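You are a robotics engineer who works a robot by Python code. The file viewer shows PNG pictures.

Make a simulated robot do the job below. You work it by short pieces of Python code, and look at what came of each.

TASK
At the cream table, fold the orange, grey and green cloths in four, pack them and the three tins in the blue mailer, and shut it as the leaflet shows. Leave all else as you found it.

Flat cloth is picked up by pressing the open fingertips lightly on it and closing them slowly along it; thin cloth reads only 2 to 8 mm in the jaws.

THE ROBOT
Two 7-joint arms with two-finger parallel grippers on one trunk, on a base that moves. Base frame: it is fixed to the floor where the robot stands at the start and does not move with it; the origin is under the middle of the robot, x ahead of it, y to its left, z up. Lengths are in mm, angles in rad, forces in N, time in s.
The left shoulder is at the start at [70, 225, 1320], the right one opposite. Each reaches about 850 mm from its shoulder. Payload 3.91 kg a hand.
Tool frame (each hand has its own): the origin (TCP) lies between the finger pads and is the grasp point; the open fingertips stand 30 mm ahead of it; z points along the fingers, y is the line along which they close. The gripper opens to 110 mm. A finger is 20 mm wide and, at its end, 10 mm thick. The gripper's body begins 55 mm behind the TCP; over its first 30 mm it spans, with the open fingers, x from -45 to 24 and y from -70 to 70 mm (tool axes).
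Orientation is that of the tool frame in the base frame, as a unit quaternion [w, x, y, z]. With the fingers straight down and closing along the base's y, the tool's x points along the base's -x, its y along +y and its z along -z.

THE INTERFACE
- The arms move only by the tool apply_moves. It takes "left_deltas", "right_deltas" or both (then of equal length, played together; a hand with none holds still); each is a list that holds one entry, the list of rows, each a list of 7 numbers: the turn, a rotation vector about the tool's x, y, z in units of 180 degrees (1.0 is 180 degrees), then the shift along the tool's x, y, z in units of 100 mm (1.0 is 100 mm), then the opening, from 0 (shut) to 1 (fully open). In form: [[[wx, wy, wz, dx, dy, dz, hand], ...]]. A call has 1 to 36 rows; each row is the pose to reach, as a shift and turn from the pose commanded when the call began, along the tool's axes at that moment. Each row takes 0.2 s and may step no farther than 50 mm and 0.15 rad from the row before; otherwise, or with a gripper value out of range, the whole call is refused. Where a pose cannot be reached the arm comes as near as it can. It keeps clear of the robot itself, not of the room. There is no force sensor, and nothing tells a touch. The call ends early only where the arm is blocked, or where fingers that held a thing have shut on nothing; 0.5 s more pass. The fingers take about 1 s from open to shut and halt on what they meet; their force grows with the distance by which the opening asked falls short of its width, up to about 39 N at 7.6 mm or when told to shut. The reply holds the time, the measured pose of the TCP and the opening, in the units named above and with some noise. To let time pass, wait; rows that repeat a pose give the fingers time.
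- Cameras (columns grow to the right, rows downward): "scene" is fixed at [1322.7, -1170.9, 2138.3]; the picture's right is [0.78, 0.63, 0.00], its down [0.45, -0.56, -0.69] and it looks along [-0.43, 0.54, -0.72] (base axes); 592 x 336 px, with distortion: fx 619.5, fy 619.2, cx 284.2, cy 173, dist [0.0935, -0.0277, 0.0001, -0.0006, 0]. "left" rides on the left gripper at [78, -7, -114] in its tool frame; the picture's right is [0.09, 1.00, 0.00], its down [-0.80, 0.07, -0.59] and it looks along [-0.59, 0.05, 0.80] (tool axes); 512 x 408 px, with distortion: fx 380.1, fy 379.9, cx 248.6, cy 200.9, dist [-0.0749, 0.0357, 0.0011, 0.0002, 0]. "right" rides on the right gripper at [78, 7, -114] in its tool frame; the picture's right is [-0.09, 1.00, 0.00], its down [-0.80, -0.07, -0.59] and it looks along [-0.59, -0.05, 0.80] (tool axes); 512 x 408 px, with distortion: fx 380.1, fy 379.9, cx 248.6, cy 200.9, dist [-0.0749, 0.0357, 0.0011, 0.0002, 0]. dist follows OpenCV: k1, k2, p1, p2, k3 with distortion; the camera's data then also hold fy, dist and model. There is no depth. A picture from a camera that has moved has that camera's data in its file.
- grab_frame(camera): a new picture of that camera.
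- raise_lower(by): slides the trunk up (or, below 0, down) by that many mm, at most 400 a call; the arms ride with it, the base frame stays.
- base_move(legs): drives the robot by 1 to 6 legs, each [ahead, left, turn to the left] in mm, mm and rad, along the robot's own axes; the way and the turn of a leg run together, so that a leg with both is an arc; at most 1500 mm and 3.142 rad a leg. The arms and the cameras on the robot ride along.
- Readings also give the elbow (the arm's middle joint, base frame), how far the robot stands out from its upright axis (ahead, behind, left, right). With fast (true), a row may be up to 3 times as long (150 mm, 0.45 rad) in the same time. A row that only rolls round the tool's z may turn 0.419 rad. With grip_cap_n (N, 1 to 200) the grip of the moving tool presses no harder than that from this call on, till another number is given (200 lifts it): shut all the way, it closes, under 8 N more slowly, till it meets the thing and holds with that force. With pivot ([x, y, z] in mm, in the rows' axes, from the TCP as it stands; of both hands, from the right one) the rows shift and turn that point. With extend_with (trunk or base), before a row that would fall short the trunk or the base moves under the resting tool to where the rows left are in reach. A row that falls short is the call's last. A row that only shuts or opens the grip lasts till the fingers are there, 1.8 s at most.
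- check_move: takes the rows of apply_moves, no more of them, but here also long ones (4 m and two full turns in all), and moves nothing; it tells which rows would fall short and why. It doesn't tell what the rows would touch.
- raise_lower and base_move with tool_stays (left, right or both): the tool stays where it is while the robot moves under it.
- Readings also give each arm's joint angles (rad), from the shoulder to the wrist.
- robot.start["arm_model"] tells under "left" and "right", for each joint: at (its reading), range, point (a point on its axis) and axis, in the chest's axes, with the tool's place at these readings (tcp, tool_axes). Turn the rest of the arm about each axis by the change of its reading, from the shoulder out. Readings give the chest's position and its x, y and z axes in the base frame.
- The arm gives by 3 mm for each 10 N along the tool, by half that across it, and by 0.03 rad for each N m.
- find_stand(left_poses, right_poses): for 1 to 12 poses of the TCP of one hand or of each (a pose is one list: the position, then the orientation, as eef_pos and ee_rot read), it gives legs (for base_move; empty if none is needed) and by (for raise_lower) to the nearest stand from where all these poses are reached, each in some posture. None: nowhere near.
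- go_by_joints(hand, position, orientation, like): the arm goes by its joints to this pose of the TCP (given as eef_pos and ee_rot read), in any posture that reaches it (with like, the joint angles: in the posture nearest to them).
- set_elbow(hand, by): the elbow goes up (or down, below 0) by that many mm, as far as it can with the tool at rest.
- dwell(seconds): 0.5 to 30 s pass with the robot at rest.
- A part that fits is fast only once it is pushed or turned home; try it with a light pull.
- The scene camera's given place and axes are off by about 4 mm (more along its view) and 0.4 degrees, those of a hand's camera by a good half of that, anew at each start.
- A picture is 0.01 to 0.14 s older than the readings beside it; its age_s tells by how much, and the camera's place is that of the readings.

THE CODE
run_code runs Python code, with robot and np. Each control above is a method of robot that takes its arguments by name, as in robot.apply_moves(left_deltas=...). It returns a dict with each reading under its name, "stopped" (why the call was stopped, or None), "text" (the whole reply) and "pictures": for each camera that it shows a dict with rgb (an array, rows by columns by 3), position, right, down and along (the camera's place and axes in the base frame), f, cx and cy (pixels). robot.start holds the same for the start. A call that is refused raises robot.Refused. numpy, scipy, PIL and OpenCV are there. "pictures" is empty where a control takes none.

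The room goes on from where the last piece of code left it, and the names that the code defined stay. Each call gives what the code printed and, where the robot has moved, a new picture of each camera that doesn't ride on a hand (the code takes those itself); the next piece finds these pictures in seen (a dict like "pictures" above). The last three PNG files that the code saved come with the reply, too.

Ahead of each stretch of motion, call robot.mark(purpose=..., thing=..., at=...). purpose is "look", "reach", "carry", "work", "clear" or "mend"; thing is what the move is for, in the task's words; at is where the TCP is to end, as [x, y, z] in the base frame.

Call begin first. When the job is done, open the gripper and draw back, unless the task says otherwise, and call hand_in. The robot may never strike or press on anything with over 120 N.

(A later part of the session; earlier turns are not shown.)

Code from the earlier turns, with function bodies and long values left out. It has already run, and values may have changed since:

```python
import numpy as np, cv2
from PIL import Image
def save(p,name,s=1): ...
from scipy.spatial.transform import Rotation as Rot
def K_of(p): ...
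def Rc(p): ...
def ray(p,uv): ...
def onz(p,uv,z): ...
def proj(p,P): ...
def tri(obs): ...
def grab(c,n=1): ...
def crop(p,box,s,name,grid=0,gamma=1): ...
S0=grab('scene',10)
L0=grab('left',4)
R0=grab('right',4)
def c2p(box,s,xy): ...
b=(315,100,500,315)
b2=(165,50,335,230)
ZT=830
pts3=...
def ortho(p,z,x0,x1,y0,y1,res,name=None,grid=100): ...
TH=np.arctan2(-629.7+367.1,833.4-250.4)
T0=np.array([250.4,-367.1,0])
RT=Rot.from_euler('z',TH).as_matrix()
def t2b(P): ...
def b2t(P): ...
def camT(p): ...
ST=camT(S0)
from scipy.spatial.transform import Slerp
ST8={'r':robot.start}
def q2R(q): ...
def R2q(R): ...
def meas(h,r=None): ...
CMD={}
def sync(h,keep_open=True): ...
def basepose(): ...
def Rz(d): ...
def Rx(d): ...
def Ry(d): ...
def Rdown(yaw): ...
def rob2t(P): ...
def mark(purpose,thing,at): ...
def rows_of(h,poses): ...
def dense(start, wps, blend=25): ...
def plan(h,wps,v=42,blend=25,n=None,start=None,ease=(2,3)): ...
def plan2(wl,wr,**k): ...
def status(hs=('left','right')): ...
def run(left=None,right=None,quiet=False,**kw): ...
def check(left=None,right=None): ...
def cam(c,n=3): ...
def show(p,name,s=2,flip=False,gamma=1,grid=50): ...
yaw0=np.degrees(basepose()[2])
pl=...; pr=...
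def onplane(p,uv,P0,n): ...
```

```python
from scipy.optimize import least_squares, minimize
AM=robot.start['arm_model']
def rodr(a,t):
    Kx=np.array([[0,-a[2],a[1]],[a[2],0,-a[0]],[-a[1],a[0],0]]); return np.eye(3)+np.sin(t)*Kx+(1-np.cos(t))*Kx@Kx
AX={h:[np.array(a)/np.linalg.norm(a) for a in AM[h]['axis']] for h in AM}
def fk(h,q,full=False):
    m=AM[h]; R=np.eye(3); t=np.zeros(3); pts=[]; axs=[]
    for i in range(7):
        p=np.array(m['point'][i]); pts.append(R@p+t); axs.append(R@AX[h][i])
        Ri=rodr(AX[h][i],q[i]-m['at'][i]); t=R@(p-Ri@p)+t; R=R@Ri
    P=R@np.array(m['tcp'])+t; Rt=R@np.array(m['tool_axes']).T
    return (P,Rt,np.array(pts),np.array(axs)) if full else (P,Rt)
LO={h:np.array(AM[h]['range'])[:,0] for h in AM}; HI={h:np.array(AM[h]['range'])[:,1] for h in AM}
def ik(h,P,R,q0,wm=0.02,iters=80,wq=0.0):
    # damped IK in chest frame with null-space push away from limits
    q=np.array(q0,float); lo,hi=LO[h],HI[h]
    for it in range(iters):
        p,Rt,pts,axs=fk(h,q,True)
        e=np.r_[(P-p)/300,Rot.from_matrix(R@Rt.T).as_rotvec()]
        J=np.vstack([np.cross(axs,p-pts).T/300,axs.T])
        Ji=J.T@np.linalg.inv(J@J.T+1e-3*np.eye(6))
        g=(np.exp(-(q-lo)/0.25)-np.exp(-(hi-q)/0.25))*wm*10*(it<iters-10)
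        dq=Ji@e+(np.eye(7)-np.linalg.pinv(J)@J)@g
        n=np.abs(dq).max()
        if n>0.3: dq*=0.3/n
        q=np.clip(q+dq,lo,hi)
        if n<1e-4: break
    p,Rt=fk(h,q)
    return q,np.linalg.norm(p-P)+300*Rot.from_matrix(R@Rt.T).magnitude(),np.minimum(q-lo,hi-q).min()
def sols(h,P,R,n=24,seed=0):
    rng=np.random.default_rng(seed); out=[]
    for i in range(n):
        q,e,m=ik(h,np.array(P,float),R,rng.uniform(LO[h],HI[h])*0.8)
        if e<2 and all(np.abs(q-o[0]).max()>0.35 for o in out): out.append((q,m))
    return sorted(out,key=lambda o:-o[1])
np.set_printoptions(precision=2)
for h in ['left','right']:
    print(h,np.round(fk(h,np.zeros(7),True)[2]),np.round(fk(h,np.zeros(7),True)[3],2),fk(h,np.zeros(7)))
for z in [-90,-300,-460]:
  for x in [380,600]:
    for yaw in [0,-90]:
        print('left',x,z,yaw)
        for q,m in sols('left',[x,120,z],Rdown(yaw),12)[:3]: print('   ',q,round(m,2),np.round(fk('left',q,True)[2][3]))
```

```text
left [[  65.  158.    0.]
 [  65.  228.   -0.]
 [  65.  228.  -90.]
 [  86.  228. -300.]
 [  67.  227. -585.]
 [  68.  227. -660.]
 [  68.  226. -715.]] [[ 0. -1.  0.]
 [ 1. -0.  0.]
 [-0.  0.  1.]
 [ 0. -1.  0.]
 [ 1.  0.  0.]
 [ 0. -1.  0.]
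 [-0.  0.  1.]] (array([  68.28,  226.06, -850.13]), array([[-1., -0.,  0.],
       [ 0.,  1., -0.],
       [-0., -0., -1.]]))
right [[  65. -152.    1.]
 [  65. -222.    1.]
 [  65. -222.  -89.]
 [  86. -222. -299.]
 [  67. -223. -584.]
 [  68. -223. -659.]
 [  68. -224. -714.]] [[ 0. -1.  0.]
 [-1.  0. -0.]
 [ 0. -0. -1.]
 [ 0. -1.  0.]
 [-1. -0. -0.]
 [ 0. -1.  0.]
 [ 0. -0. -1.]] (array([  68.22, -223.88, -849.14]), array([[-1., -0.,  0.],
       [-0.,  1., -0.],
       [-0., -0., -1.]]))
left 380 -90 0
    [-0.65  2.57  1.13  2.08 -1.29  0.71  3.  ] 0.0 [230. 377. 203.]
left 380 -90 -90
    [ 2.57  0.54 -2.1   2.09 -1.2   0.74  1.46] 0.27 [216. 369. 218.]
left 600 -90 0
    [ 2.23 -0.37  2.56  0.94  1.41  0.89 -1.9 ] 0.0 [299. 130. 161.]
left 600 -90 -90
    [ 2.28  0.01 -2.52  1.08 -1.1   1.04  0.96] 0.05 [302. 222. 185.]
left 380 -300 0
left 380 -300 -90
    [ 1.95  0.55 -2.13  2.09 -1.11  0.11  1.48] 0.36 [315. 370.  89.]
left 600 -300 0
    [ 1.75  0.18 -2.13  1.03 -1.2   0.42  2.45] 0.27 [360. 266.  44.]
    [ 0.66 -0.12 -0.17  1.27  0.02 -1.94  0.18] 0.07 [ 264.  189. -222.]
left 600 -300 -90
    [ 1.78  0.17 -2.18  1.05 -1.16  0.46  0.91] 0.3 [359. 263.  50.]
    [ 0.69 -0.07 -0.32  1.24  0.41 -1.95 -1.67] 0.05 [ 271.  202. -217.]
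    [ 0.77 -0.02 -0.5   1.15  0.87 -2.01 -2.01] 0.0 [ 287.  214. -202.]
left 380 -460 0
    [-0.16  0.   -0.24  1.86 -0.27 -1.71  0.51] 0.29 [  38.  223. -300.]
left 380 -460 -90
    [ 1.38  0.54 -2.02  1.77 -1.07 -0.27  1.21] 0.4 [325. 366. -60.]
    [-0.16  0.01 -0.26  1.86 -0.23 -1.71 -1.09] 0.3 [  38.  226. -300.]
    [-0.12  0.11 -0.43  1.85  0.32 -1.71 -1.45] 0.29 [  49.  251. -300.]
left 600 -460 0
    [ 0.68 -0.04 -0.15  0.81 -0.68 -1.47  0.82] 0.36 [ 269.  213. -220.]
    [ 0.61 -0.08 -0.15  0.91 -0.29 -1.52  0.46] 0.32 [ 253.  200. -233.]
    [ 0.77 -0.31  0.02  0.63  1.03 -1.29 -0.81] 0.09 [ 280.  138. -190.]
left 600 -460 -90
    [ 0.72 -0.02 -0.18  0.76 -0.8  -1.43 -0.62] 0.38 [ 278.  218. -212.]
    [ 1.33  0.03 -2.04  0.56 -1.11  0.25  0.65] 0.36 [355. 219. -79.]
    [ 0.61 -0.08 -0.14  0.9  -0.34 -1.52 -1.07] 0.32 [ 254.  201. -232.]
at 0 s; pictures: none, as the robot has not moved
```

```python
def leg_to(b0,b1):
    # body twist that takes base pose b0 to b1 (table frame, rad)
    d=Rz(-np.degrees(b0[2]))[:2,:2]@(np.array(b1[:2])-b0[:2]); a=b1[2]-b0[2]
    if abs(a)>1e-4:
        V=np.array([[np.sin(a),-(1-np.cos(a))],[1-np.cos(a),np.sin(a)]])/a; d=np.linalg.solve(V,d)
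    return [float(d[0]),float(d[1]),float(a)]
def sweep(b0,leg,n=6):
    out=[]
    for t in np.linspace(0,1,n+1)[1:]:
        a=leg[2]*t; d=np.array(leg[:2])*t
        if abs(a)>1e-4: d=np.array([[np.sin(a),-(1-np.cos(a))],[1-np.cos(a),np.sin(a)]])/a@d
        out.append(np.r_[b0[:2]+Rz(np.degrees(b0[2]))[:2,:2]@d,b0[2]+a])
    return out
def legs_for(goals):
    b=basepose(); L=[]
    for g in goals:
        g=np.array([g[0],g[1],np.radians(g[2])]); L.append(leg_to(b,g)); b=g
    return L
def preview(goals,pts):
    b=basepose()
    for l in legs_for(goals):
        print('leg',np.array(l))
        for s in sweep(b,l,4): print('  ',np.round(s[:2]),round(np.degrees(s[2])),[np.round(s[:2]+Rz(np.degrees(s[2]))[:2,:2]@p) for p in pts])
        b=s
def drive(goals,**k):
    r=robot.base_move(legs=legs_for(goals),**k); ST8['r']=r
    for h in CMD: sync(h)
    status(); return r
def lift(by,**k):
    r=robot.raise_lower(by=by,**k); ST8['r']=r
    for h in CMD: sync(h)
    status(); return r
def tilt(R,yaw,deg):
    # lean the fingers toward direction yaw by deg
    return Rz(yaw)@Ry(-deg)@Rz(-yaw)@R
def chest(P,R,b=None,cz=None):
    b=basepose() if b is None else np.array([b[0],b[1],np.radians(b[2])]); cz=cz or ST8['r']['chest position'][2]
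    Rb=Rz(np.degrees(b[2])); return Rb.T@(np.array(P,float)-[b[0],b[1],cz])-[5,0,0],Rb.T@R
QN={'left':[0.1,0.1,-0.2,1.5,0,-1.5,0],'right':[0.1,0.1,-0.2,1.5,0,-1.5,0]}
def post(h,P,R,b=None,cz=None,q0=None):
    Pc,Rc_=chest(P,R,b,cz); return ik(h,Pc,Rc_,QN[h] if q0 is None else q0)
for h,y in (('left',200),('right',-200)):
    print(post(h,rob2t([350,y,1040]),tilt(Rdown(yaw0),yaw0,15),cz=1400))
print(post('left',[365,285,860],Rdown(0),b=(480,-280,90),cz=1400),post('right',[595,285,860],Rdown(180),b=(480,-280,90),cz=1400))
print(post('left',[365,45,860],tilt(Rdown(0),90,45),b=(480,-280,90),cz=1400),post('right',[595,45,860],tilt(Rdown(180),90,45),b=(480,-280,90),cz=1400))
preview([(-400,-200,30),(-100,-400,70)],[(350,200),(363,-497),(75,-524)])
pl=plan('left',[(rob2t([350,200,960]),tilt(Rdown(yaw0),yaw0,15))])
check(pl)
```

```text
(array([-0.4 ,  0.27, -0.27,  2.36,  0.41, -1.66, -0.04]), np.float64(2.167351569409341e-06), np.float64(0.15356872962276302))
(array([-0.41,  0.25, -0.25,  2.36,  0.43, -1.66, -0.08]), np.float64(2.379689880081742e-06), np.float64(0.15525225550286326))
(array([ 0.58,  0.  , -0.31,  0.76, -0.61, -1.27, -0.73]), np.float64(1.754813997502347e-07), np.float64(0.405713902250736)) (array([ 0.58,  0.01, -0.3 ,  0.77, -0.61, -1.27, -0.73]), np.float64(1.7862574971853312e-07), np.float64(0.4111120620023865))
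(array([ 0.1 ,  0.65, -1.54,  1.74,  1.02, -0.77, -0.88]), np.float64(3.0986077600188825e-06), np.float64(0.4502823950360235)) (array([ 0.1 ,  0.66, -1.52,  1.75,  1.  , -0.76, -0.87]), np.float64(2.6432272639942497e-06), np.float64(0.46674187596644556))
leg [-214.8  -370.43    0.1 ]
   [-387.  121.] 26 [array([-158.,  453.]), array([ 155., -170.]), array([ -93., -319.])]
   [-394.   14.] 27 [array([-174.,  351.]), array([ 155., -263.]), array([ -89., -418.])]
   [-398.  -93.] 29 [array([-187.,  250.]), array([ 158., -356.]), array([ -82., -517.])]
   [-400. -200.] 30 [array([-197.,  148.]), array([ 163., -449.]), array([ -73., -616.])]
leg [  40.44 -365.75    0.7 ]
   [-339. -269.] 40 [array([-200.,  109.]), array([ 258., -416.]), array([  55., -622.])]
   [-268. -326.] 50 [array([-196.,   70.]), array([ 346., -368.]), array([ 182., -606.])]
   [-187. -371.] 60 [array([-185.,   33.]), array([ 425., -305.]), array([ 304., -568.])]
   [-100. -400.] 70 [array([-168.,   -3.]), array([ 491., -229.]), array([ 418., -509.])]
every row is in reach
at 0 s; pictures: scene
```

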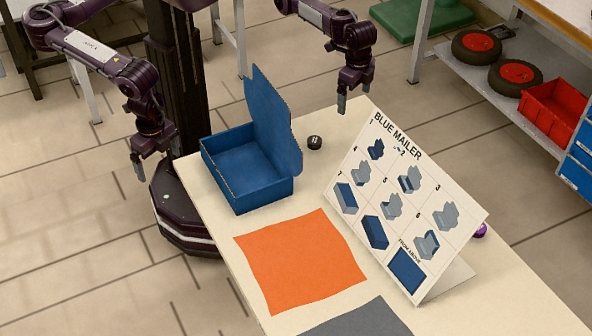

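```python
mark('reach','orange cloth',[365,285,860])
lift(90)
L1=cam('left')
pl=plan('left',[(rob2t([360,200,1020]),tilt(Rdown(yaw0),yaw0,15),110)],v=46)
run(pl)
L2=cam('left')
drive([(-400,-200,30),(-100,-400,70)])
L3=cam('left');R3=cam('right')
Image.fromarray(np.vstack([np.hstack([L1['rgb'],L2['rgb']]),np.hstack([L3['rgb'],R3['rgb']])])).save('a.png')
```

```text
left pos [ 203.95  488.79 1129.9 ] err [0. 0. 0.] rot err [0. 0. 0.] open 110.0 elbow [-154.37  475.67 1249.  ] q [0.902, -0.305, -0.248, 0.895, 0.017, -1.833, 0.379]
right pos [ 156.28  -73.28 1088.9 ] err [0. 0. 0.] rot err [0. 0. 0.] open 110.0 elbow [ -94.58 -214.68 1383.  ] q [-0.518, 1.475, 0.417, 1.758, -1.484, -0.105, 1.71]
t 1.7 base [-377.51  227.43] 24.19 chest z 1409.6 stopped None
STOPPED time_s: 2.3
left_eef_pos: [636.5, -5.0, 1129.3]
left_ee_rot: [-0.002, -0.005, 1.0, 0.008]
left_opening: 110.0
left_joint angles: [0.906, -0.304, -0.253, 0.888, 0.021, -1.834, 0.384]
left_elbow: [306.0, 130.0, 1249.0]
right_eef_pos: [363.0, -497.4, 1089.2]
right_ee_rot: [-0.001, 0.0, 1.0, 0.0]
right_opening: 110.0
right_joint angles: [-0.518, 1.475, 0.419, 1.761, -1.484, -0.105, 1.714]
right_elbow: [76.0, -524.0, 1383.0]
left joints allow a turn about the tool's z of: [4.538, -3.491]
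trunk travel left (down, up): [-905.0, 35.0]
robot x, y, heading: [-0.4, -4.7, -0.001]
stands out: [690.0, 260.0, 290.0, 590.0]
chest position: [5.4, -3.6, 1409.5]
chest axes: [[1.0, 0.0, -0.0038], [0.0, 1.0, 0.0026], [0.0038, -0.0026, 1.0]]
stopped in row 1 (left hand): the arm was blocked (arm near the robot's body); the commanded pose is now the measured one
left pos [ 203.33  488.72 1129.3 ] err [0. 0. 0.] rot err [0. 0. 0.] open 110.0 elbow [-153.46  476.08 1249.  ] q [0.906, -0.304, -0.253, 0.888, 0.021, -1.834, 0.384]
t 2.3 base [-377.51  227.43] 24.19 chest z 1409.5 stopped stopped in row 1 (left hand): the arm was blocked (arm near the robot's body); the commanded pose is now the measured one
left pos [ 114.21  205.43 1129.4 ] err [0. 0. 0.] rot err [0. 0. 0.] open 110.0 elbow [-125.91  -59.89 1249.  ] q [0.906, -0.305, -0.253, 0.887, 0.021, -1.833, 0.382]
right pos [ 484.94 -219.29 1088.5 ] err [0. 0. 0.] rot err [0. 0. 0.] open 110.0 elbow [ 411.78 -498.79 1382.  ] q [-0.518, 1.473, 0.419, 1.758, -1.485, -0.105, 1.71]
t 18.0 base [-106.08 -392.71] 70.43 chest z 1409.5 stopped None
at 18 s; pictures: scene, a.png
```

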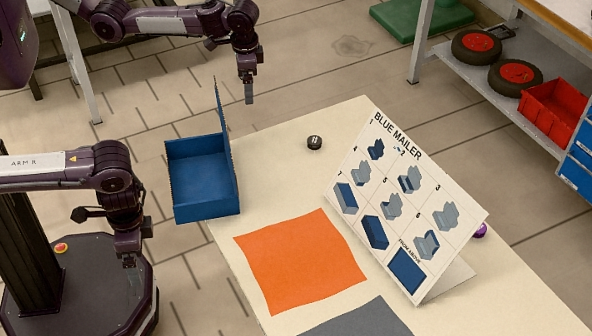

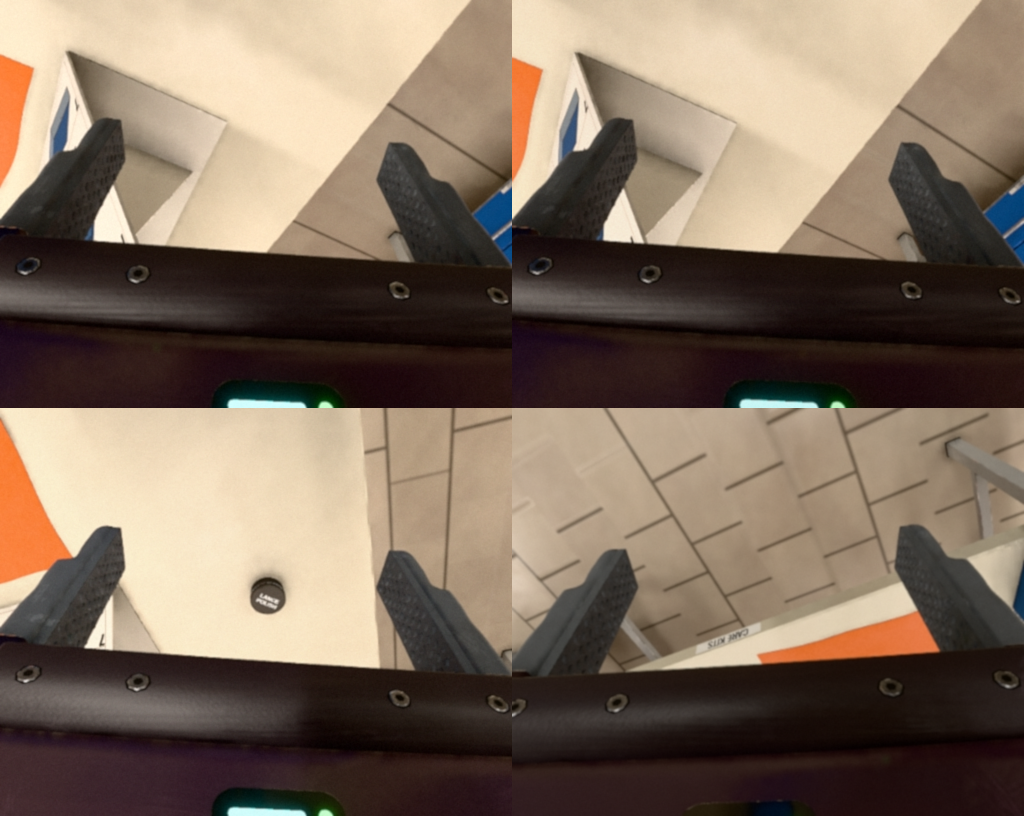

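```python
class Halt(Exception): pass
_run=run
def run(left=None,right=None,**kw):
    r=_run(left,right,**kw)
    if r['stopped']: raise Halt(r['stopped'])
    return r
_drive=drive
def drive(goals,**k):
    r=_drive(goals,**k)
    if r['stopped']: raise Halt(r['stopped'])
    return r
S1=cam('scene',8)
b3=(140,50,300,250)
crop(S1,b3,6,'a.png',grid=20,gamma=0.7)
ortho(S1,ZT,-300,500,-200,600,1,'b.png');
```

```text
at 18 s; pictures: a.png, b.png
```

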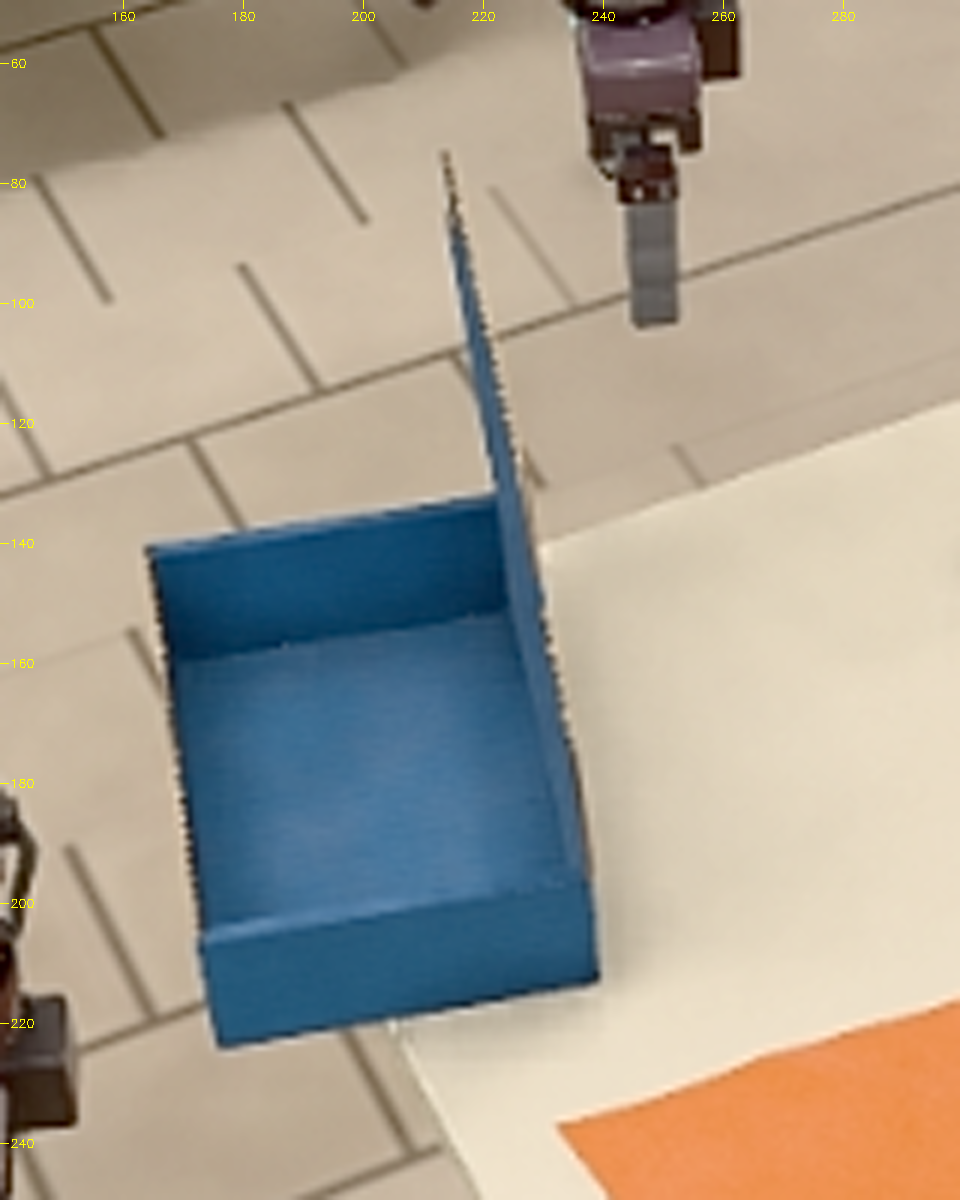

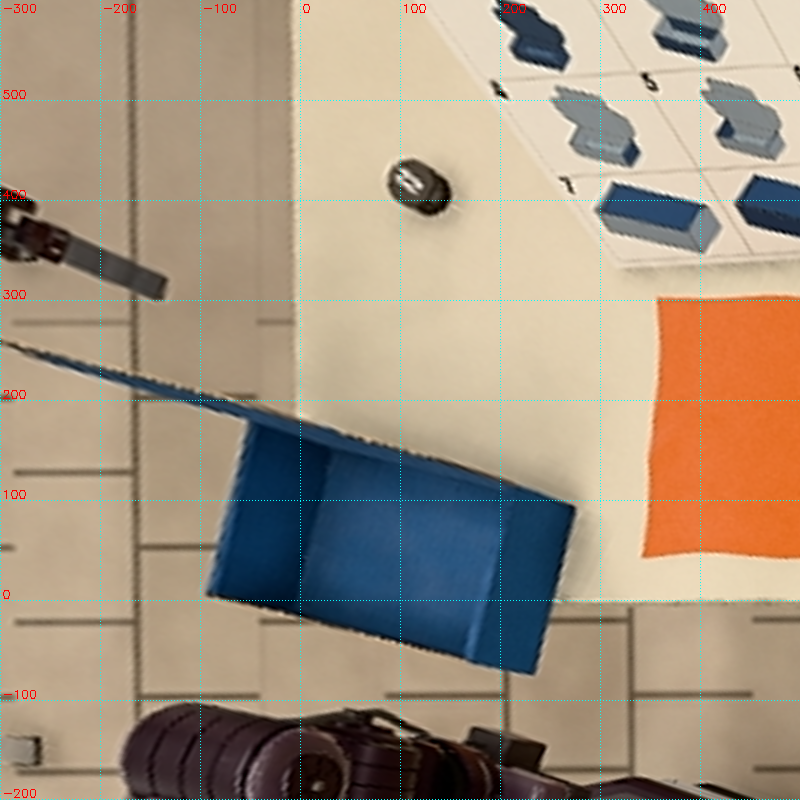

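```python
np.set_printoptions(precision=2)
for k,q,z in [('rf bot',(217,1047),830),('rb bot',(600,980),830),('rf top',(200,938),900),('lf top',(146,549),900),('lb top',(497,494),900),('lid top l',(445,152),1123)]:
    print(k,onz(S1,c2p(b3,6,q),z))
def jpath(h,q1,n=8):
    q0=np.array(ST8['r'][h+'_joint angles']); cz=ST8['r']['chest position'][2]
    for t in np.linspace(0,1,n+1):
        p,R,pts,_=fk(h,q0+(np.array(q1)-q0)*t,True)
        f=lambda x: np.round(rob2t(x+[5,0,cz]))
        print('  tcp',f(p),'tip',f(p+30*R[:,2]),'wrist',f(pts[5]),'elbow',f(pts[3]))
yb=np.degrees(basepose()[2])
wl=[(rob2t([630,270,1130]),),(rob2t([380,270,1030]),tilt(Rdown(yb),yb,15))]
print([w[0] for w in wl])
pl=plan('left',wl,v=44,blend=50); check(pl)
qr=post('right',[262,-110,1000],Rdown(76)); print(qr); jpath('right',qr[0])
print(post('right',[273,120,885],Rdown(90)))
```

```text
rf bot [232.29 -74.91 830.  ]
rb bot [274.47  94.15 830.  ]
rf top [228.71 -72.18 900.  ]
lf top [-17.07 -10.78 900.  ]
lb top [ 22.75 155.25 900.  ]
lid top l [  37.92  141.68 1123.  ]
[array([-149.44,  291.34, 1130.  ]), array([-233.18,   55.78, 1030.  ])]
every row is in reach
(array([-0.17,  0.09, -0.03,  2.01,  0.32, -1.85, -0.37]), np.float64(6.660481546883877e-07), np.float64(0.1529067315909729))
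  tcp [ 479. -219. 1095.] tip [ 479. -219. 1065.] wrist [ 477. -220. 1285.] elbow [ 410. -496. 1384.]
  tcp [ 487. -180. 1059.] tip [ 491. -174. 1030.] wrist [ 463. -220. 1244.] elbow [ 395. -514. 1337.]
  tcp [ 491. -146. 1039.] tip [ 499. -136. 1012.] wrist [ 442. -212. 1210.] elbow [ 373. -525. 1291.]
  tcp [ 490. -122. 1027.] tip [ 502. -110. 1003.] wrist [ 416. -198. 1185.] elbow [ 345. -527. 1247.]
  tcp [ 480. -111. 1019.] tip [ 494. -100.  996.] wrist [ 386. -181. 1169.] elbow [ 311. -522. 1206.]
  tcp [ 455. -111. 1010.] tip [ 471. -103.  986.] wrist [ 355. -162. 1163.] elbow [ 273. -509. 1171.]
  tcp [ 411. -114.  999.] tip [ 425. -110.  973.] wrist [ 323. -142. 1165.] elbow [ 232. -490. 1143.]
  tcp [ 346. -116.  993.] tip [ 355. -114.  964.] wrist [ 292. -125. 1175.] elbow [ 188. -466. 1123.]
  tcp [ 262. -110. 1000.] tip [ 262. -110.  970.] wrist [ 262. -110. 1190.] elbow [ 142. -438. 1112.]
(array([ 0.67,  0.01, -0.1 ,  0.64, -0.28, -1.3 ,  0.01]), np.float64(3.3299378199220205e-06), np.float64(0.41159966255487473))
at 18 s; pictures: scene
```

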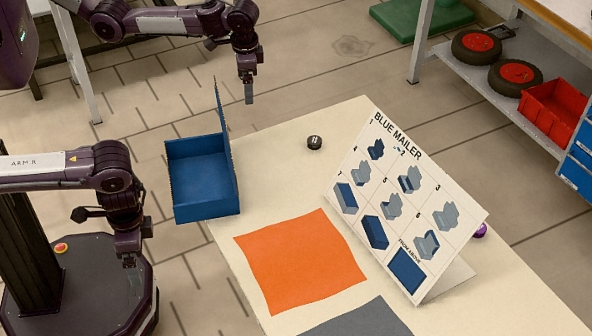

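```python
mark('mend','blue mailer',wl[-1][0])
run(pl)
def gojoints(h,P,R,like=None):
    a=dict(hand=h,position=[float(x) for x in t2b(P)],orientation=R2q(RT@R))
    if like is not None: a['like']=[float(x) for x in like]
    r=robot.go_by_joints(**a); ST8['r']=r
    for k in CMD:
        if k==h or r['stopped']: sync(k)
    status()
    if r['stopped']: raise Halt(r['stopped'])
mark('mend','blue mailer',[225,-110,990])
qr=post('right',[225,-110,990],Rdown(76))
gojoints('right',[225,-110,990],Rdown(76),qr[0])
R4=cam('right'); show(R4,'a.png',gamma=0.8)
```

```text
STOPPED time_s: 18.5
left_eef_pos: [438.5, -226.0, 1129.5]
left_ee_rot: [-0.005, -0.396, 0.918, 0.008]
left_opening: 110.0
left_joint angles: [0.909, -0.305, -0.257, 0.883, 0.021, -1.833, 0.386]
left_elbow: [111.0, -370.0, 1250.0]
right_eef_pos: [602.5, -765.9, 1088.8]
right_ee_rot: [-0.001, -0.39, 0.921, 0.0]
right_opening: 110.0
right_joint angles: [-0.518, 1.473, 0.419, 1.756, -1.484, -0.105, 1.709]
right_elbow: [421.0, -991.0, 1382.0]
left joints allow a turn about the tool's z of: [4.363, -3.491]
trunk travel left (down, up): [-905.0, 35.0]
robot x, y, heading: [-7.5, -681.7, 0.806]
stands out: [690.0, 260.0, 290.0, 590.0]
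chest position: [-2.0, -679.0, 1409.5]
chest axes: [[0.6949, 0.7191, -0.004], [-0.7191, 0.6949, 0.0026], [0.0046, 0.0011, 1.0]]
stopped in row 1 (left hand): the arm was blocked (arm near the robot's body); the commanded pose is now the measured one
left pos [ 113.56  205.9  1129.5 ] err [0. 0. 0.] rot err [0. 0. 0.] open 110.0 elbow [-125.91  -59.89 1250.  ] q [0.909, -0.305, -0.257, 0.883, 0.021, -1.833, 0.386]
t 18.5 base [-105.94 -392.76] 70.43 chest z 1409.5 stopped stopped in row 1 (left hand): the arm was blocked (arm near the robot's body); the commanded pose is now the measured one
Traceback (most recent call last):
  File "code12", line 3, in <module>
    run(pl)
    ~~~^^^^
  File "code10", line 6, in run
    if r['stopped']: raise Halt(r['stopped'])
                     ^^^^^^^^^^^^^^^^^^^^^^^^
Halt: stopped in row 1 (left hand): the arm was blocked (arm near the robot's body); the commanded pose is now the measured one
at 18 s; pictures: scene
```

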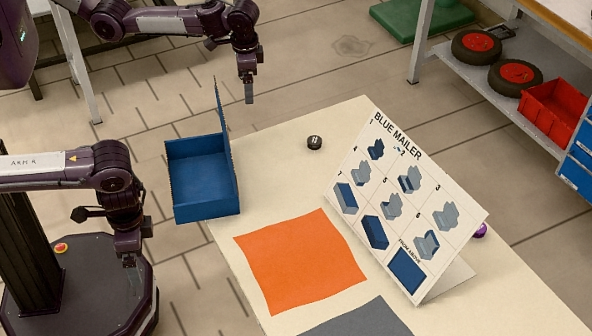

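```python
def gojoints(h,P,R,like=None):
    a=dict(hand=h,position=[float(x) for x in t2b(P)],orientation=R2q(RT@R))
    if like is not None: a['like']=[float(x) for x in like]
    r=robot.go_by_joints(**a); ST8['r']=r
    for k in CMD:
        if k==h or r['stopped']: sync(k)
    status()
    if r['stopped']: raise Halt(r['stopped'])
for P in [(600,300,1110),(500,380,1080),(420,400,1060)]:
    Pt=rob2t(P); Rl=tilt(Rdown(yb),yb,15)
    ql=post('left',Pt,Rl); print(P,Pt,ql); jpath('left',ql[0],6)
```

```text
(600, 300, 1110) [-187.62  273.07 1110.  ] (array([ 0.47,  0.05,  0.12,  1.55,  0.13, -1.77, -0.25]), np.float64(4.4149598461218244e-07), np.float64(0.23414385288388861))
  tcp [ 106.  204. 1135.] tip [ 106.  204. 1105.] wrist [ 109.  202. 1325.] elbow [-128.  -59. 1251.]
  tcp [  70.  223. 1125.] tip [  71.  224. 1095.] wrist [  61.  221. 1315.] elbow [-148.  -60. 1231.]
  tcp [  27.  241. 1116.] tip [  29.  242. 1086.] wrist [  10.  234. 1305.] elbow [-170.  -64. 1211.]
  tcp [ -22.  255. 1109.] tip [ -18.  258. 1080.] wrist [ -44.  242. 1297.] elbow [-192.  -70. 1193.]
  tcp [ -75.  266. 1105.] tip [ -71.  270. 1076.] wrist [ -99.  243. 1292.] elbow [-215.  -78. 1177.]
  tcp [-130.  272. 1105.] tip [-127.  277. 1076.] wrist [-152.  238. 1291.] elbow [-239.  -88. 1164.]
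  tcp [-188.  273. 1110.] tip [-185.  280. 1081.] wrist [-204.  227. 1294.] elbow [-263.  -99. 1152.]
(500, 380, 1080) [-296.5   205.64 1080.  ] (array([ 0.2 ,  0.04,  0.35,  1.83,  0.22, -1.8 , -0.57]), np.float64(1.1497326702732479e-06), np.float64(0.2070732816803027))
  tcp [ 106.  204. 1135.] tip [ 106.  204. 1105.] wrist [ 109.  202. 1325.] elbow [-128.  -59. 1251.]
  tcp [  63.  218. 1116.] tip [  65.  218. 1086.] wrist [  47.  221. 1306.] elbow [-151.  -68. 1221.]
  tcp [   7.  231. 1099.] tip [  11.  230. 1069.] wrist [ -23.  231. 1286.] elbow [-175.  -81. 1193.]
  tcp [ -61.  237. 1083.] tip [ -55.  238. 1054.] wrist [ -98.  231. 1269.] elbow [-202.  -99. 1168.]
  tcp [-137.  236. 1073.] tip [-131.  239. 1043.] wrist [-174.  219. 1258.] elbow [-229. -119. 1148.]
  tcp [-217.  226. 1071.] tip [-212.  231. 1042.] wrist [-248.  194. 1256.] elbow [-258. -143. 1131.]
  tcp [-296.  206. 1080.] tip [-294.  213. 1051.] wrist [-313.  159. 1264.] elbow [-287. -169. 1120.]
(420, 400, 1060) [-342.14  136.97 1060.  ] (array([-0.  , -0.01,  0.44,  2.02,  0.43, -1.8 , -0.85]), np.float64(2.2390271230445805e-06), np.float64(0.20675415512912187))
  tcp [ 106.  204. 1135.] tip [ 106.  204. 1105.] wrist [ 109.  202. 1325.] elbow [-128.  -59. 1251.]
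  tcp [  62.  211. 1109.] tip [  66.  210. 1079.] wrist [  41.  217. 1298.] elbow [-151.  -75. 1214.]
  tcp [   1.  216. 1084.] tip [   7.  215. 1054.] wrist [ -38.  222. 1270.] elbow [-177.  -98. 1180.]
  tcp [ -76.  213. 1061.] tip [ -69.  214. 1032.] wrist [-124.  212. 1245.] elbow [-204. -126. 1152.]
  tcp [-164.  200. 1046.] tip [-156.  202. 1018.] wrist [-211.  185. 1230.] elbow [-233. -158. 1130.]
  tcp [-255.  174. 1045.] tip [-249.  179. 1016.] wrist [-292.  143. 1229.] elbow [-264. -194. 1116.]
  tcp [-342.  137. 1060.] tip [-340.  144. 1031.] wrist [-359.   91. 1244.] elbow [-295. -232. 1109.]
at 18 s; pictures: none, as the robot has not moved
```

```python
Pt=rob2t((600,300,1110)); Rl=tilt(Rdown(yb),yb,15)
ql=post('left',Pt,Rl)
mark('mend','blue mailer',Pt)
gojoints('left',Pt,Rl,ql[0])
```

```text
Traceback (most recent call last):
  File "code14", line 5, in <module>
    gojoints('left',Pt,Rl,ql[0])
    ~~~~~~~~^^^^^^^^^^^^^^^^^^^^
  File "code13", line 5, in gojoints
    r=robot.go_by_joints(**a); ST8['r']=r
Refused: it found no way there; nothing moved
at 18 s; pictures: scene
```

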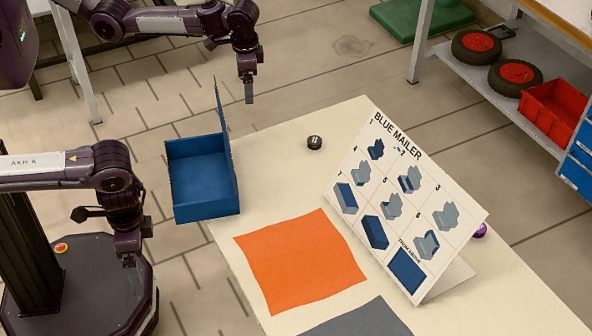

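```python
mark('mend','blue mailer',CMD['left'][0])
r=robot.set_elbow(hand='left',by=30); ST8['r']=r; print(r['text']); sync('left')
```

```text
time_s: 18.9
left_eef_pos: [438.4, -226.0, 1129.4]
left_ee_rot: [-0.005, -0.396, 0.918, 0.008]
left_opening: 110.0
left_joint angles: [0.911, -0.305, -0.255, 0.88, 0.021, -1.833, 0.384]
left_elbow: [111.0, -370.0, 1251.0]
left hand out of reach, approached as far as the arm can: row 1
right_eef_pos: [602.3, -765.9, 1088.9]
right_ee_rot: [0.0, -0.39, 0.921, -0.001]
right_opening: 110.0
right_joint angles: [-0.518, 1.473, 0.419, 1.756, -1.484, -0.106, 1.709]
right_elbow: [421.0, -991.0, 1382.0]
trunk travel left (down, up): [-905.0, 35.0]
robot x, y, heading: [-7.4, -681.7, 0.806]
stands out: [690.0, 260.0, 290.0, 590.0]
chest position: [-2.1, -679.0, 1409.5]
chest axes: [[0.6949, 0.7191, -0.0039], [-0.7191, 0.6949, 0.0025], [0.0045, 0.0011, 1.0]]
at 19 s; pictures: scene
```

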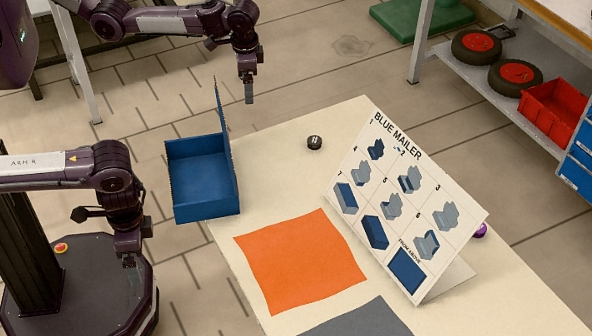

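```python
np.set_printoptions(precision=3)
q=np.array(ST8['r']['left_joint angles'])
p,Rt,pts,axs=fk('left',q,True)
for sc in [100,300,1000]:
    J=np.vstack([np.cross(axs,p-pts).T/sc,axs.T]); Ji=np.linalg.pinv(J)
    Je=np.zeros((3,7)); Je[:,:3]=np.cross(axs[:3],pts[3]-pts[:3]).T
    for name,e in [('x+',[40/sc,0,0,0,0,0]),('y+',[0,40/sc,0,0,0,0]),('z+',[0,0,40/sc,0,0,0]),('rx',[0,0,0,.1,0,0]),('ry',[0,0,0,0,.1,0]),('rz',[0,0,0,0,0,.1])]:
        dq=Ji@e; print(name,dq,'elbow',Je@dq)
    break
print('null',np.linalg.svd(J)[2][-1])
S2=cam('scene',4); crop(S2,(0,0,280,130),5,'a.png',gamma=0.6)
```

```text
x+ [ 0.183 -0.025  0.073 -0.302 -0.003  0.127 -0.024] elbow [27.515 -5.778 44.845]
y+ [-0.061  0.066  0.023  0.124 -0.025 -0.051 -0.04 ] elbow [ -4.525  19.246 -18.421]
z+ [ 0.04  -0.008  0.011  0.045  0.002 -0.085 -0.002] elbow [ 5.869 -2.067 10.07 ]
rx [ 0.04   0.011 -0.088 -0.059  0.003 -0.013  0.038] elbow [6.443 1.406 8.835]
ry [ 0.082 -0.029  0.065 -0.144  0.001 -0.032 -0.02 ] elbow [11.377 -6.882 21.255]
rz [ 0.002  0.    -0.013 -0.003  0.046 -0.001  0.062] elbow [ 0.23  -0.105  0.409]
null [-0.009 -0.014  0.227  0.008 -0.758  0.     0.612]
at 19 s; pictures: a.png
```

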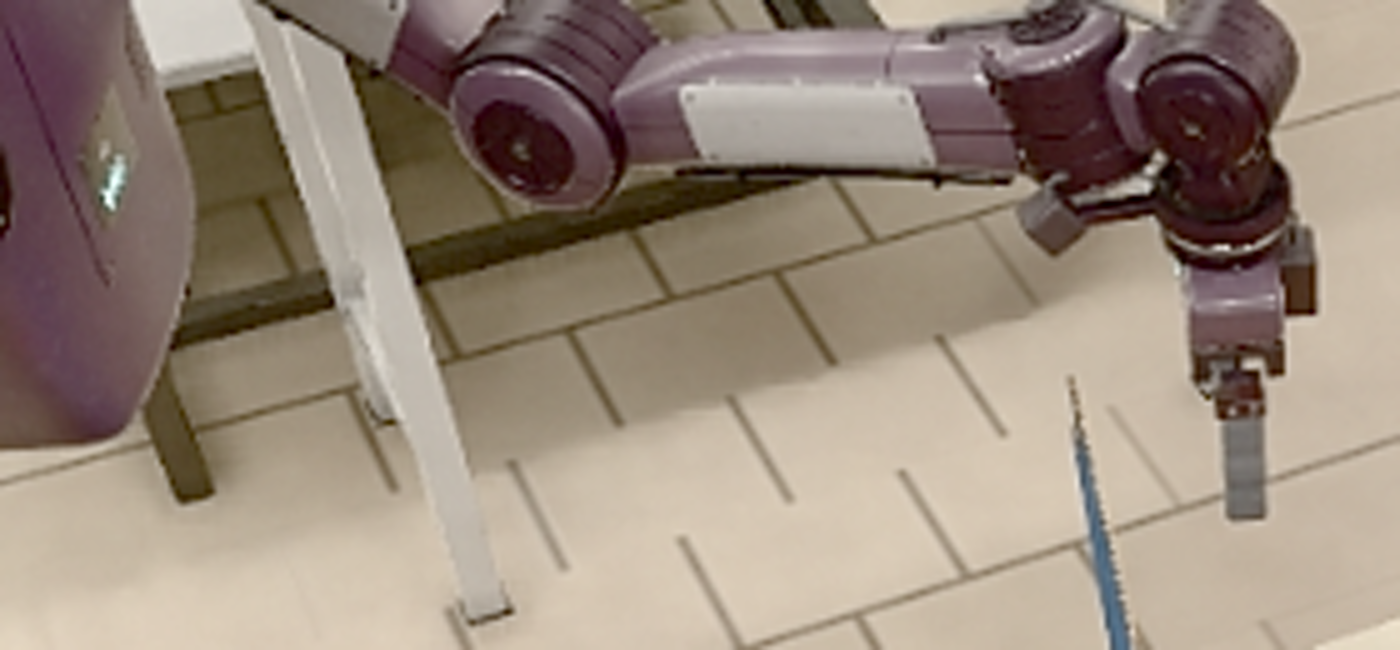

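```python
np.set_printoptions(precision=2)
def simq(h,poses,every=3,q0=None,b=None,cz=None,pr=True,wm=0.002):
    q=np.array(ST8['r'][h+'_joint angles'] if q0 is None else q0); out=[]
    for i,(P,R,o) in enumerate(poses):
        Pc,Rc_=chest(P,R,b,cz); q,e,m=ik(h,Pc,Rc_,q,wm=wm,iters=20); out.append((q,e,m))
        if pr and (i%every==0 or i==len(poses)-1): print('  ',i,np.round(P),q,'err',round(e,1),'margin',round(m,2))
    return out
wl=[(rob2t([660,40,1140]),tilt(Rdown(yb),yb,14)),(rob2t([650,270,1110]),tilt(Rdown(yb),yb,20)),(rob2t([420,270,1040]),tilt(Rdown(yb),yb,25))]
print([w[0] for w in wl])
pl=plan('left',wl,v=44,blend=50); simq('left',pl,1); check(pl)
```

```text
[array([  77.55,  242.55, 1140.  ]), array([-142.52,  310.17, 1110.  ]), array([-219.56,   93.46, 1040.  ])]
   0 [ 106.  214. 1132.] [ 0.9  -0.29 -0.27  0.89  0.02 -1.79  0.38] err 0.0 margin 0.11
   1 [  87.  231. 1136.] [ 0.83 -0.23 -0.29  1.04  0.   -1.75  0.37] err 0.0 margin 0.17
   2 [  48.  251. 1136.] [ 0.75 -0.15 -0.26  1.19 -0.03 -1.71  0.33] err 0.0 margin 0.25
   3 [   7.  264. 1130.] [ 0.69 -0.09 -0.2   1.27 -0.05 -1.7   0.27] err 0.0 margin 0.31
   4 [ -34.  277. 1125.] [ 0.64 -0.05 -0.12  1.34 -0.08 -1.69  0.21] err 0.0 margin 0.32
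   5 [ -76.  290. 1119.] [ 0.6  -0.02 -0.03  1.38 -0.11 -1.67  0.15] err 0.0 margin 0.34
   6 [-118.  299. 1112.] [ 0.56  0.01  0.06  1.42 -0.14 -1.64  0.08] err 0.0 margin 0.36
   7 [-152.  278. 1100.] [ 0.44  0.    0.14  1.56 -0.17 -1.64  0.03] err 0.0 margin 0.37
   8 [-168.  240. 1087.] [ 0.29 -0.02  0.16  1.73 -0.18 -1.64  0.01] err 0.0 margin 0.37
   9 [-182.  200. 1075.] [ 0.14 -0.06  0.19  1.88 -0.19 -1.62 -0.  ] err 0.0 margin 0.35
   10 [-196.  161. 1062.] [-0.01 -0.09  0.21  2.01 -0.2  -1.58 -0.03] err 0.0 margin 0.31
   11 [-208.  127. 1051.] [-0.15 -0.14  0.23  2.12 -0.21 -1.53 -0.05] err 0.0 margin 0.27
   12 [-216.  105. 1044.] [-0.24 -0.17  0.24  2.18 -0.22 -1.49 -0.07] err 0.0 margin 0.23
   13 [-220.   93. 1040.] [-0.29 -0.19  0.25  2.21 -0.22 -1.46 -0.09] err 0.0 margin 0.21
every row is in reach
at 19 s; pictures: scene
```

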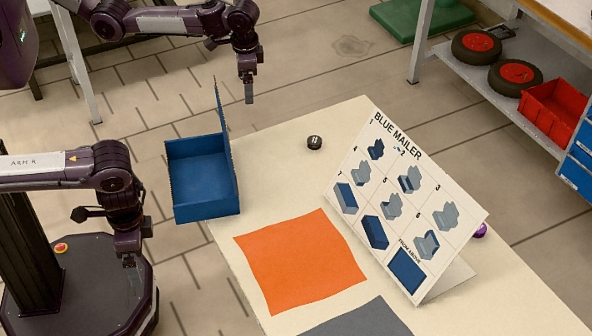

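```python
mark('mend','blue mailer',wl[-1][0])
run(pl)
for P,t in [([225,-120,990],20),([225,-110,980],15)]:
    qr=post('right',P,tilt(Rdown(76),76,t)); print(qr); jpath('right',qr[0],6)
```

```text
STOPPED time_s: 21.4
left_eef_pos: [447.2, -226.1, 1111.7]
left_ee_rot: [0.02, -0.457, 0.884, 0.092]
left_opening: 110.0
left_joint angles: [0.967, -0.323, -0.559, 0.73, 0.632, -1.737, 0.103]
left_elbow: [122.0, -374.0, 1264.0]
right_eef_pos: [602.6, -765.9, 1088.8]
right_ee_rot: [-0.001, -0.39, 0.921, 0.0]
right_opening: 110.0
right_joint angles: [-0.517, 1.473, 0.421, 1.758, -1.487, -0.105, 1.71]
right_elbow: [421.0, -991.0, 1382.0]
left joints allow a turn about the tool's z of: [4.538, -3.142]
trunk travel left (down, up): [-904.0, 36.0]
robot x, y, heading: [-7.5, -681.7, 0.806]
stands out: [680.0, 260.0, 290.0, 590.0]
chest position: [-1.8, -679.1, 1408.8]
chest axes: [[0.6949, 0.7191, -0.004], [-0.7191, 0.6949, 0.0027], [0.0048, 0.001, 1.0]]
stopped in row 2 (left hand): the arm was blocked; the commanded pose is now the measured one
left pos [ 121.53  209.38 1111.7 ] err [0. 0. 0.] rot err [0. 0. 0.] open 110.0 elbow [-114.24  -59.02 1264.  ] q [0.967, -0.323, -0.559, 0.73, 0.632, -1.737, 0.103]
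t 21.4 base [-105.94 -392.76] 70.43 chest z 1408.8 stopped stopped in row 2 (left hand): the arm was blocked; the commanded pose is now the measured one
Traceback (most recent call last):
  File "code18", line 3, in <module>
    run(pl)
    ~~~^^^^
  File "code10", line 6, in run
    if r['stopped']: raise Halt(r['stopped'])
                     ^^^^^^^^^^^^^^^^^^^^^^^^
Halt: stopped in row 2 (left hand): the arm was blocked; the commanded pose is now the measured one
at 21 s; pictures: scene
```

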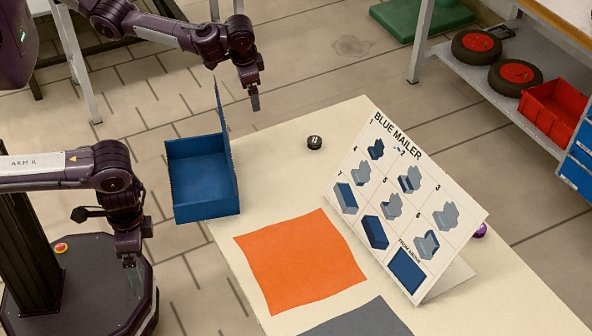

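```python
S2=cam('scene',6); crop(S2,(60,0,300,140),6,'a.png',gamma=0.6)
L4=cam('left'); show(L4,'b.png')
r=ST8['r']
q=np.array(r['left_joint angles']); p,Rt,pts,axs=fk('left',q,True)
print(p,pts, p+Rt@[78,-7,-114])
```

```text
[ 634.87   -6.29 -291.72] [[  64.9   158.4     0.  ]
 [  64.89  228.4    -0.1 ]
 [ 135.31  199.71  -48.2 ]
 [ 306.48  122.69 -144.54]
 [ 542.59  -36.95 -125.77]
 [ 614.75  -35.92 -105.12]
 [ 620.53  -27.32 -159.13]] [ 547.33  -41.97 -190.77]
at 21 s; pictures: a.png, b.png
```

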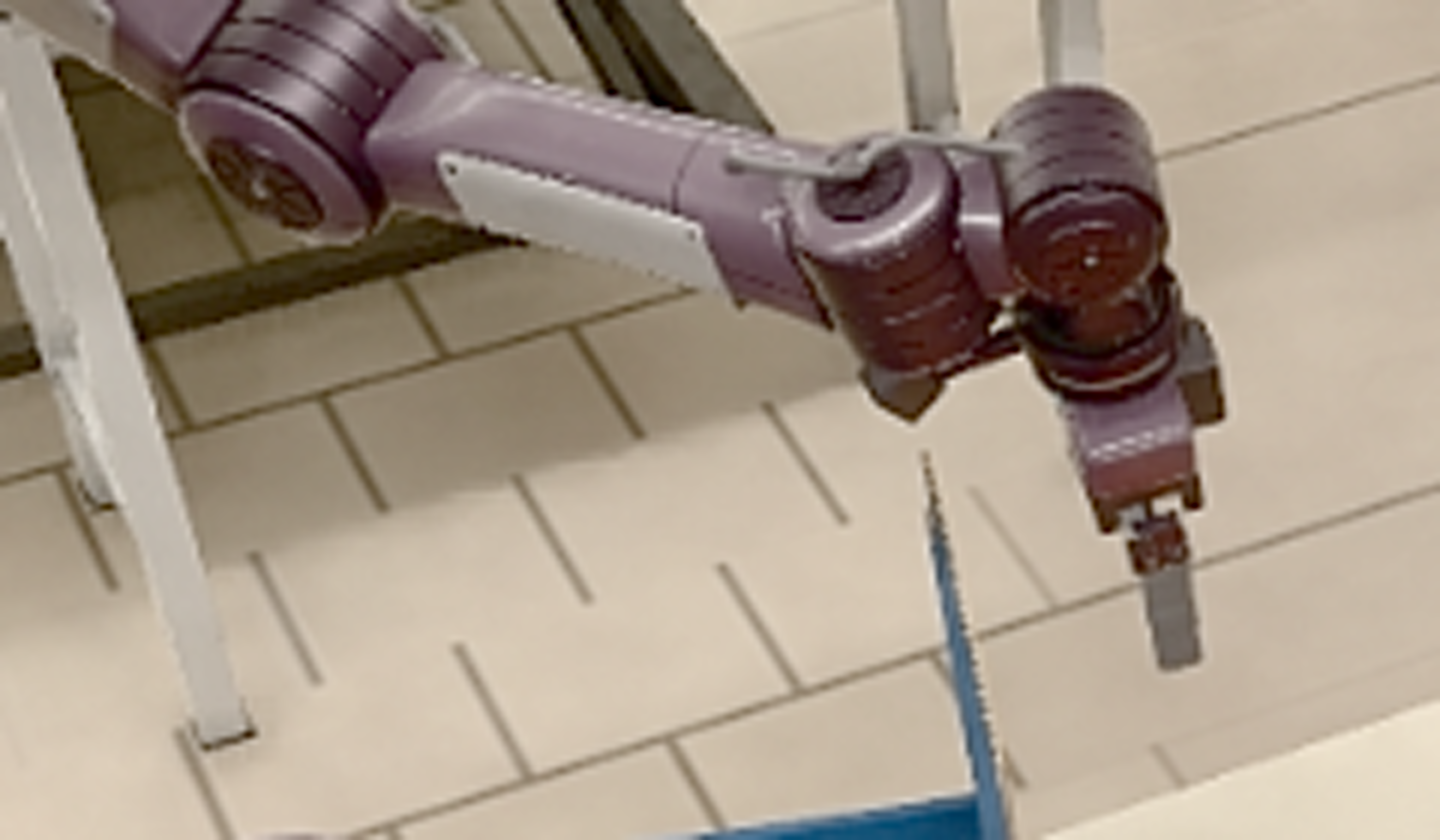

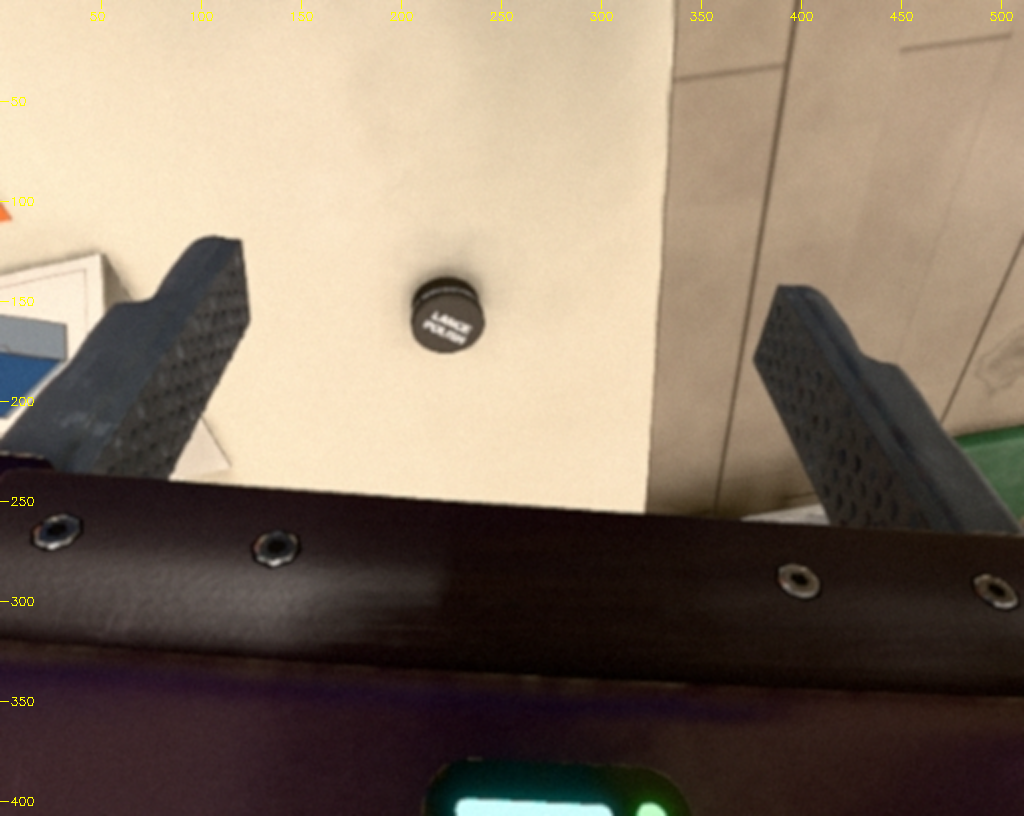

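```python
sync('left')
q=np.array(ST8['r']['left_joint angles']); p,Rt,pts,axs=fk('left',q,True)
Rb=Rz(np.degrees(basepose()[2])); ax=Rb@axs[5]; piv=CMD['left'][0]+Rb@(pts[5]-p)
P0,R0_,_=CMD['left']
def rotabout(P,R,piv,ax,ang):
    M=Rot.from_rotvec(np.array(ax,float)*ang).as_matrix(); return piv+M@(P-piv),M@R
first=[(*rotabout(P0,R0_,piv,ax,a),110) for a in (0.12,0.25,0.36)]
wl=[(rob2t([680,270,1120]),tilt(Rdown(yb),yb,32)),(rob2t([430,270,1040]),tilt(Rdown(yb),yb,30))]
pl=first+plan('left',wl,v=44,blend=50,start=list(first[-1]),ease=(1,3))
simq('left',pl,1); check(pl)
```

```text
0 [ 128.  231. 1116.] [ 1.   -0.35 -0.53  0.65  0.58 -1.58  0.15] err 0.0 margin 0.05
   1 [ 136.  253. 1123.] [ 0.99 -0.34 -0.54  0.67  0.55 -1.46  0.18] err 0.0 margin 0.06
   2 [ 143.  271. 1131.] [ 0.99 -0.33 -0.56  0.68  0.52 -1.37  0.21] err 0.0 margin 0.07
   3 [ 115.  278. 1130.] [ 0.91 -0.24 -0.56  0.84  0.53 -1.41  0.15] err 0.0 margin 0.16
   4 [  73.  288. 1128.] [ 0.82 -0.15 -0.52  1.03  0.52 -1.43  0.08] err 0.0 margin 0.25
   5 [  32.  298. 1127.] [ 0.73 -0.08 -0.44  1.17  0.49 -1.44  0.01] err 0.0 margin 0.32
   6 [ -10.  308. 1125.] [ 0.66 -0.03 -0.33  1.27  0.43 -1.43 -0.06] err 0.0 margin 0.37
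   7 [ -51.  318. 1123.] [ 0.6  -0.02 -0.2   1.35  0.36 -1.42 -0.14] err 0.0 margin 0.39
   8 [ -93.  328. 1122.] [ 0.56 -0.02 -0.05  1.4   0.28 -1.41 -0.22] err 0.0 margin 0.38
   9 [-132.  319. 1114.] [ 0.48 -0.03  0.08  1.5   0.22 -1.42 -0.3 ] err 0.0 margin 0.37
   10 [-152.  284. 1101.] [ 0.35 -0.04  0.1   1.65  0.21 -1.45 -0.32] err 0.0 margin 0.36
   11 [-166.  245. 1088.] [ 0.21 -0.06  0.11  1.8   0.21 -1.46 -0.33] err 0.0 margin 0.34
   12 [-179.  207. 1075.] [ 0.07 -0.08  0.12  1.92  0.21 -1.45 -0.35] err 0.0 margin 0.32
   13 [-193.  169. 1062.] [-0.06 -0.12  0.14  2.04  0.2  -1.43 -0.38] err 0.0 margin 0.28
   14 [-205.  136. 1051.] [-0.18 -0.17  0.16  2.13  0.18 -1.4  -0.41] err 0.0 margin 0.23
   15 [-212.  114. 1044.] [-0.26 -0.22  0.17  2.18  0.16 -1.37 -0.43] err 0.0 margin 0.18
   16 [-216.  103. 1040.] [-0.3  -0.25  0.19  2.21  0.14 -1.35 -0.44] err 0.0 margin 0.15
every row is in reach
at 21 s; pictures: scene
```

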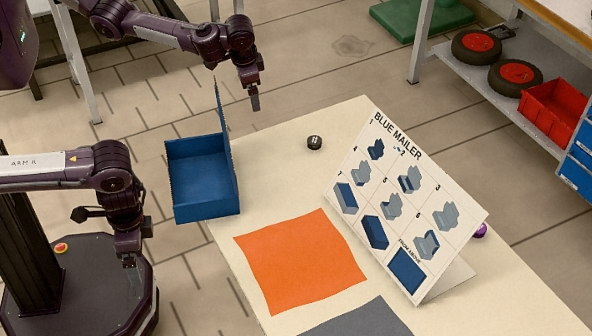

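```python
mark('mend','blue mailer',wl[-1][0])
run(pl)
for P,t in [([225,-120,990],25),([225,-110,980],20)]:
    qr=post('right',P,tilt(Rdown(76),76,t)); print(qr); jpath('right',qr[0],6)
```

```text
left pos [-217.31  106.01 1033.6 ] err [-1.01  3.17 -6.4 ] rot err [-1.2 -1.7 -1.4] open 110.0 elbow [-266.08 -294.13 1113.  ] q [-0.166, -0.175, 0.497, 2.124, -1.127, -1.326, 0.616]
t 27.1 base [-105.94 -392.76] 70.43 chest z 1408.6 stopped None
(array([-0.52,  0.13,  0.12,  2.21, -0.63, -1.2 ,  0.55]), np.float64(7.314909078973726e-05), np.float64(0.29893075864484775))
  tcp [ 481. -218. 1093.] tip [ 481. -218. 1063.] wrist [ 480. -219. 1283.] elbow [ 411. -495. 1386.]
  tcp [ 448. -208. 1035.] tip [ 449. -204. 1005.] wrist [ 446. -233. 1223.] elbow [ 389. -522. 1327.]
  tcp [ 405. -191.  993.] tip [ 406. -183.  964.] wrist [ 400. -239. 1177.] elbow [ 353. -542. 1272.]
  tcp [ 358. -170.  970.] tip [ 359. -159.  942.] wrist [ 347. -236. 1148.] elbow [ 306. -554. 1223.]
  tcp [ 310. -149.  964.] tip [ 313. -137.  936.] wrist [ 293. -226. 1136.] elbow [ 250. -557. 1184.]
  tcp [ 266. -132.  971.] tip [ 270. -119.  945.] wrist [ 245. -212. 1142.] elbow [ 188. -551. 1156.]
  tcp [ 225. -120.  990.] tip [ 228. -108.  963.] wrist [ 206. -198. 1162.] elbow [ 123. -536. 1141.]
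(array([-0.46, -0.05,  0.09,  2.16, -0.31, -1.35,  0.12]), np.float64(3.5671562036592665e-06), np.float64(0.35358571488971335))
  tcp [ 481. -218. 1093.] tip [ 481. -218. 1063.] wrist [ 480. -219. 1283.] elbow [ 411. -495. 1386.]
  tcp [ 453. -197. 1031.] tip [ 454. -192. 1002.] wrist [ 448. -232. 1218.] elbow [ 385. -524. 1319.]
  tcp [ 416. -171.  989.] tip [ 418. -161.  961.] wrist [ 401. -233. 1168.] elbow [ 343. -543. 1257.]
  tcp [ 373. -146.  967.] tip [ 378. -133.  940.] wrist [ 347. -225. 1138.] elbow [ 287. -550. 1204.]
  tcp [ 329. -127.  960.] tip [ 335. -114.  934.] wrist [ 293. -209. 1128.] elbow [ 221. -546. 1164.]
  tcp [ 280. -116.  965.] tip [ 286. -104.  938.] wrist [ 246. -190. 1136.] elbow [ 150. -530. 1139.]
  tcp [ 225. -110.  980.] tip [ 227. -100.  952.] wrist [ 209. -173. 1159.] elbow [  77. -504. 1131.]
at 27 s; pictures: scene
```

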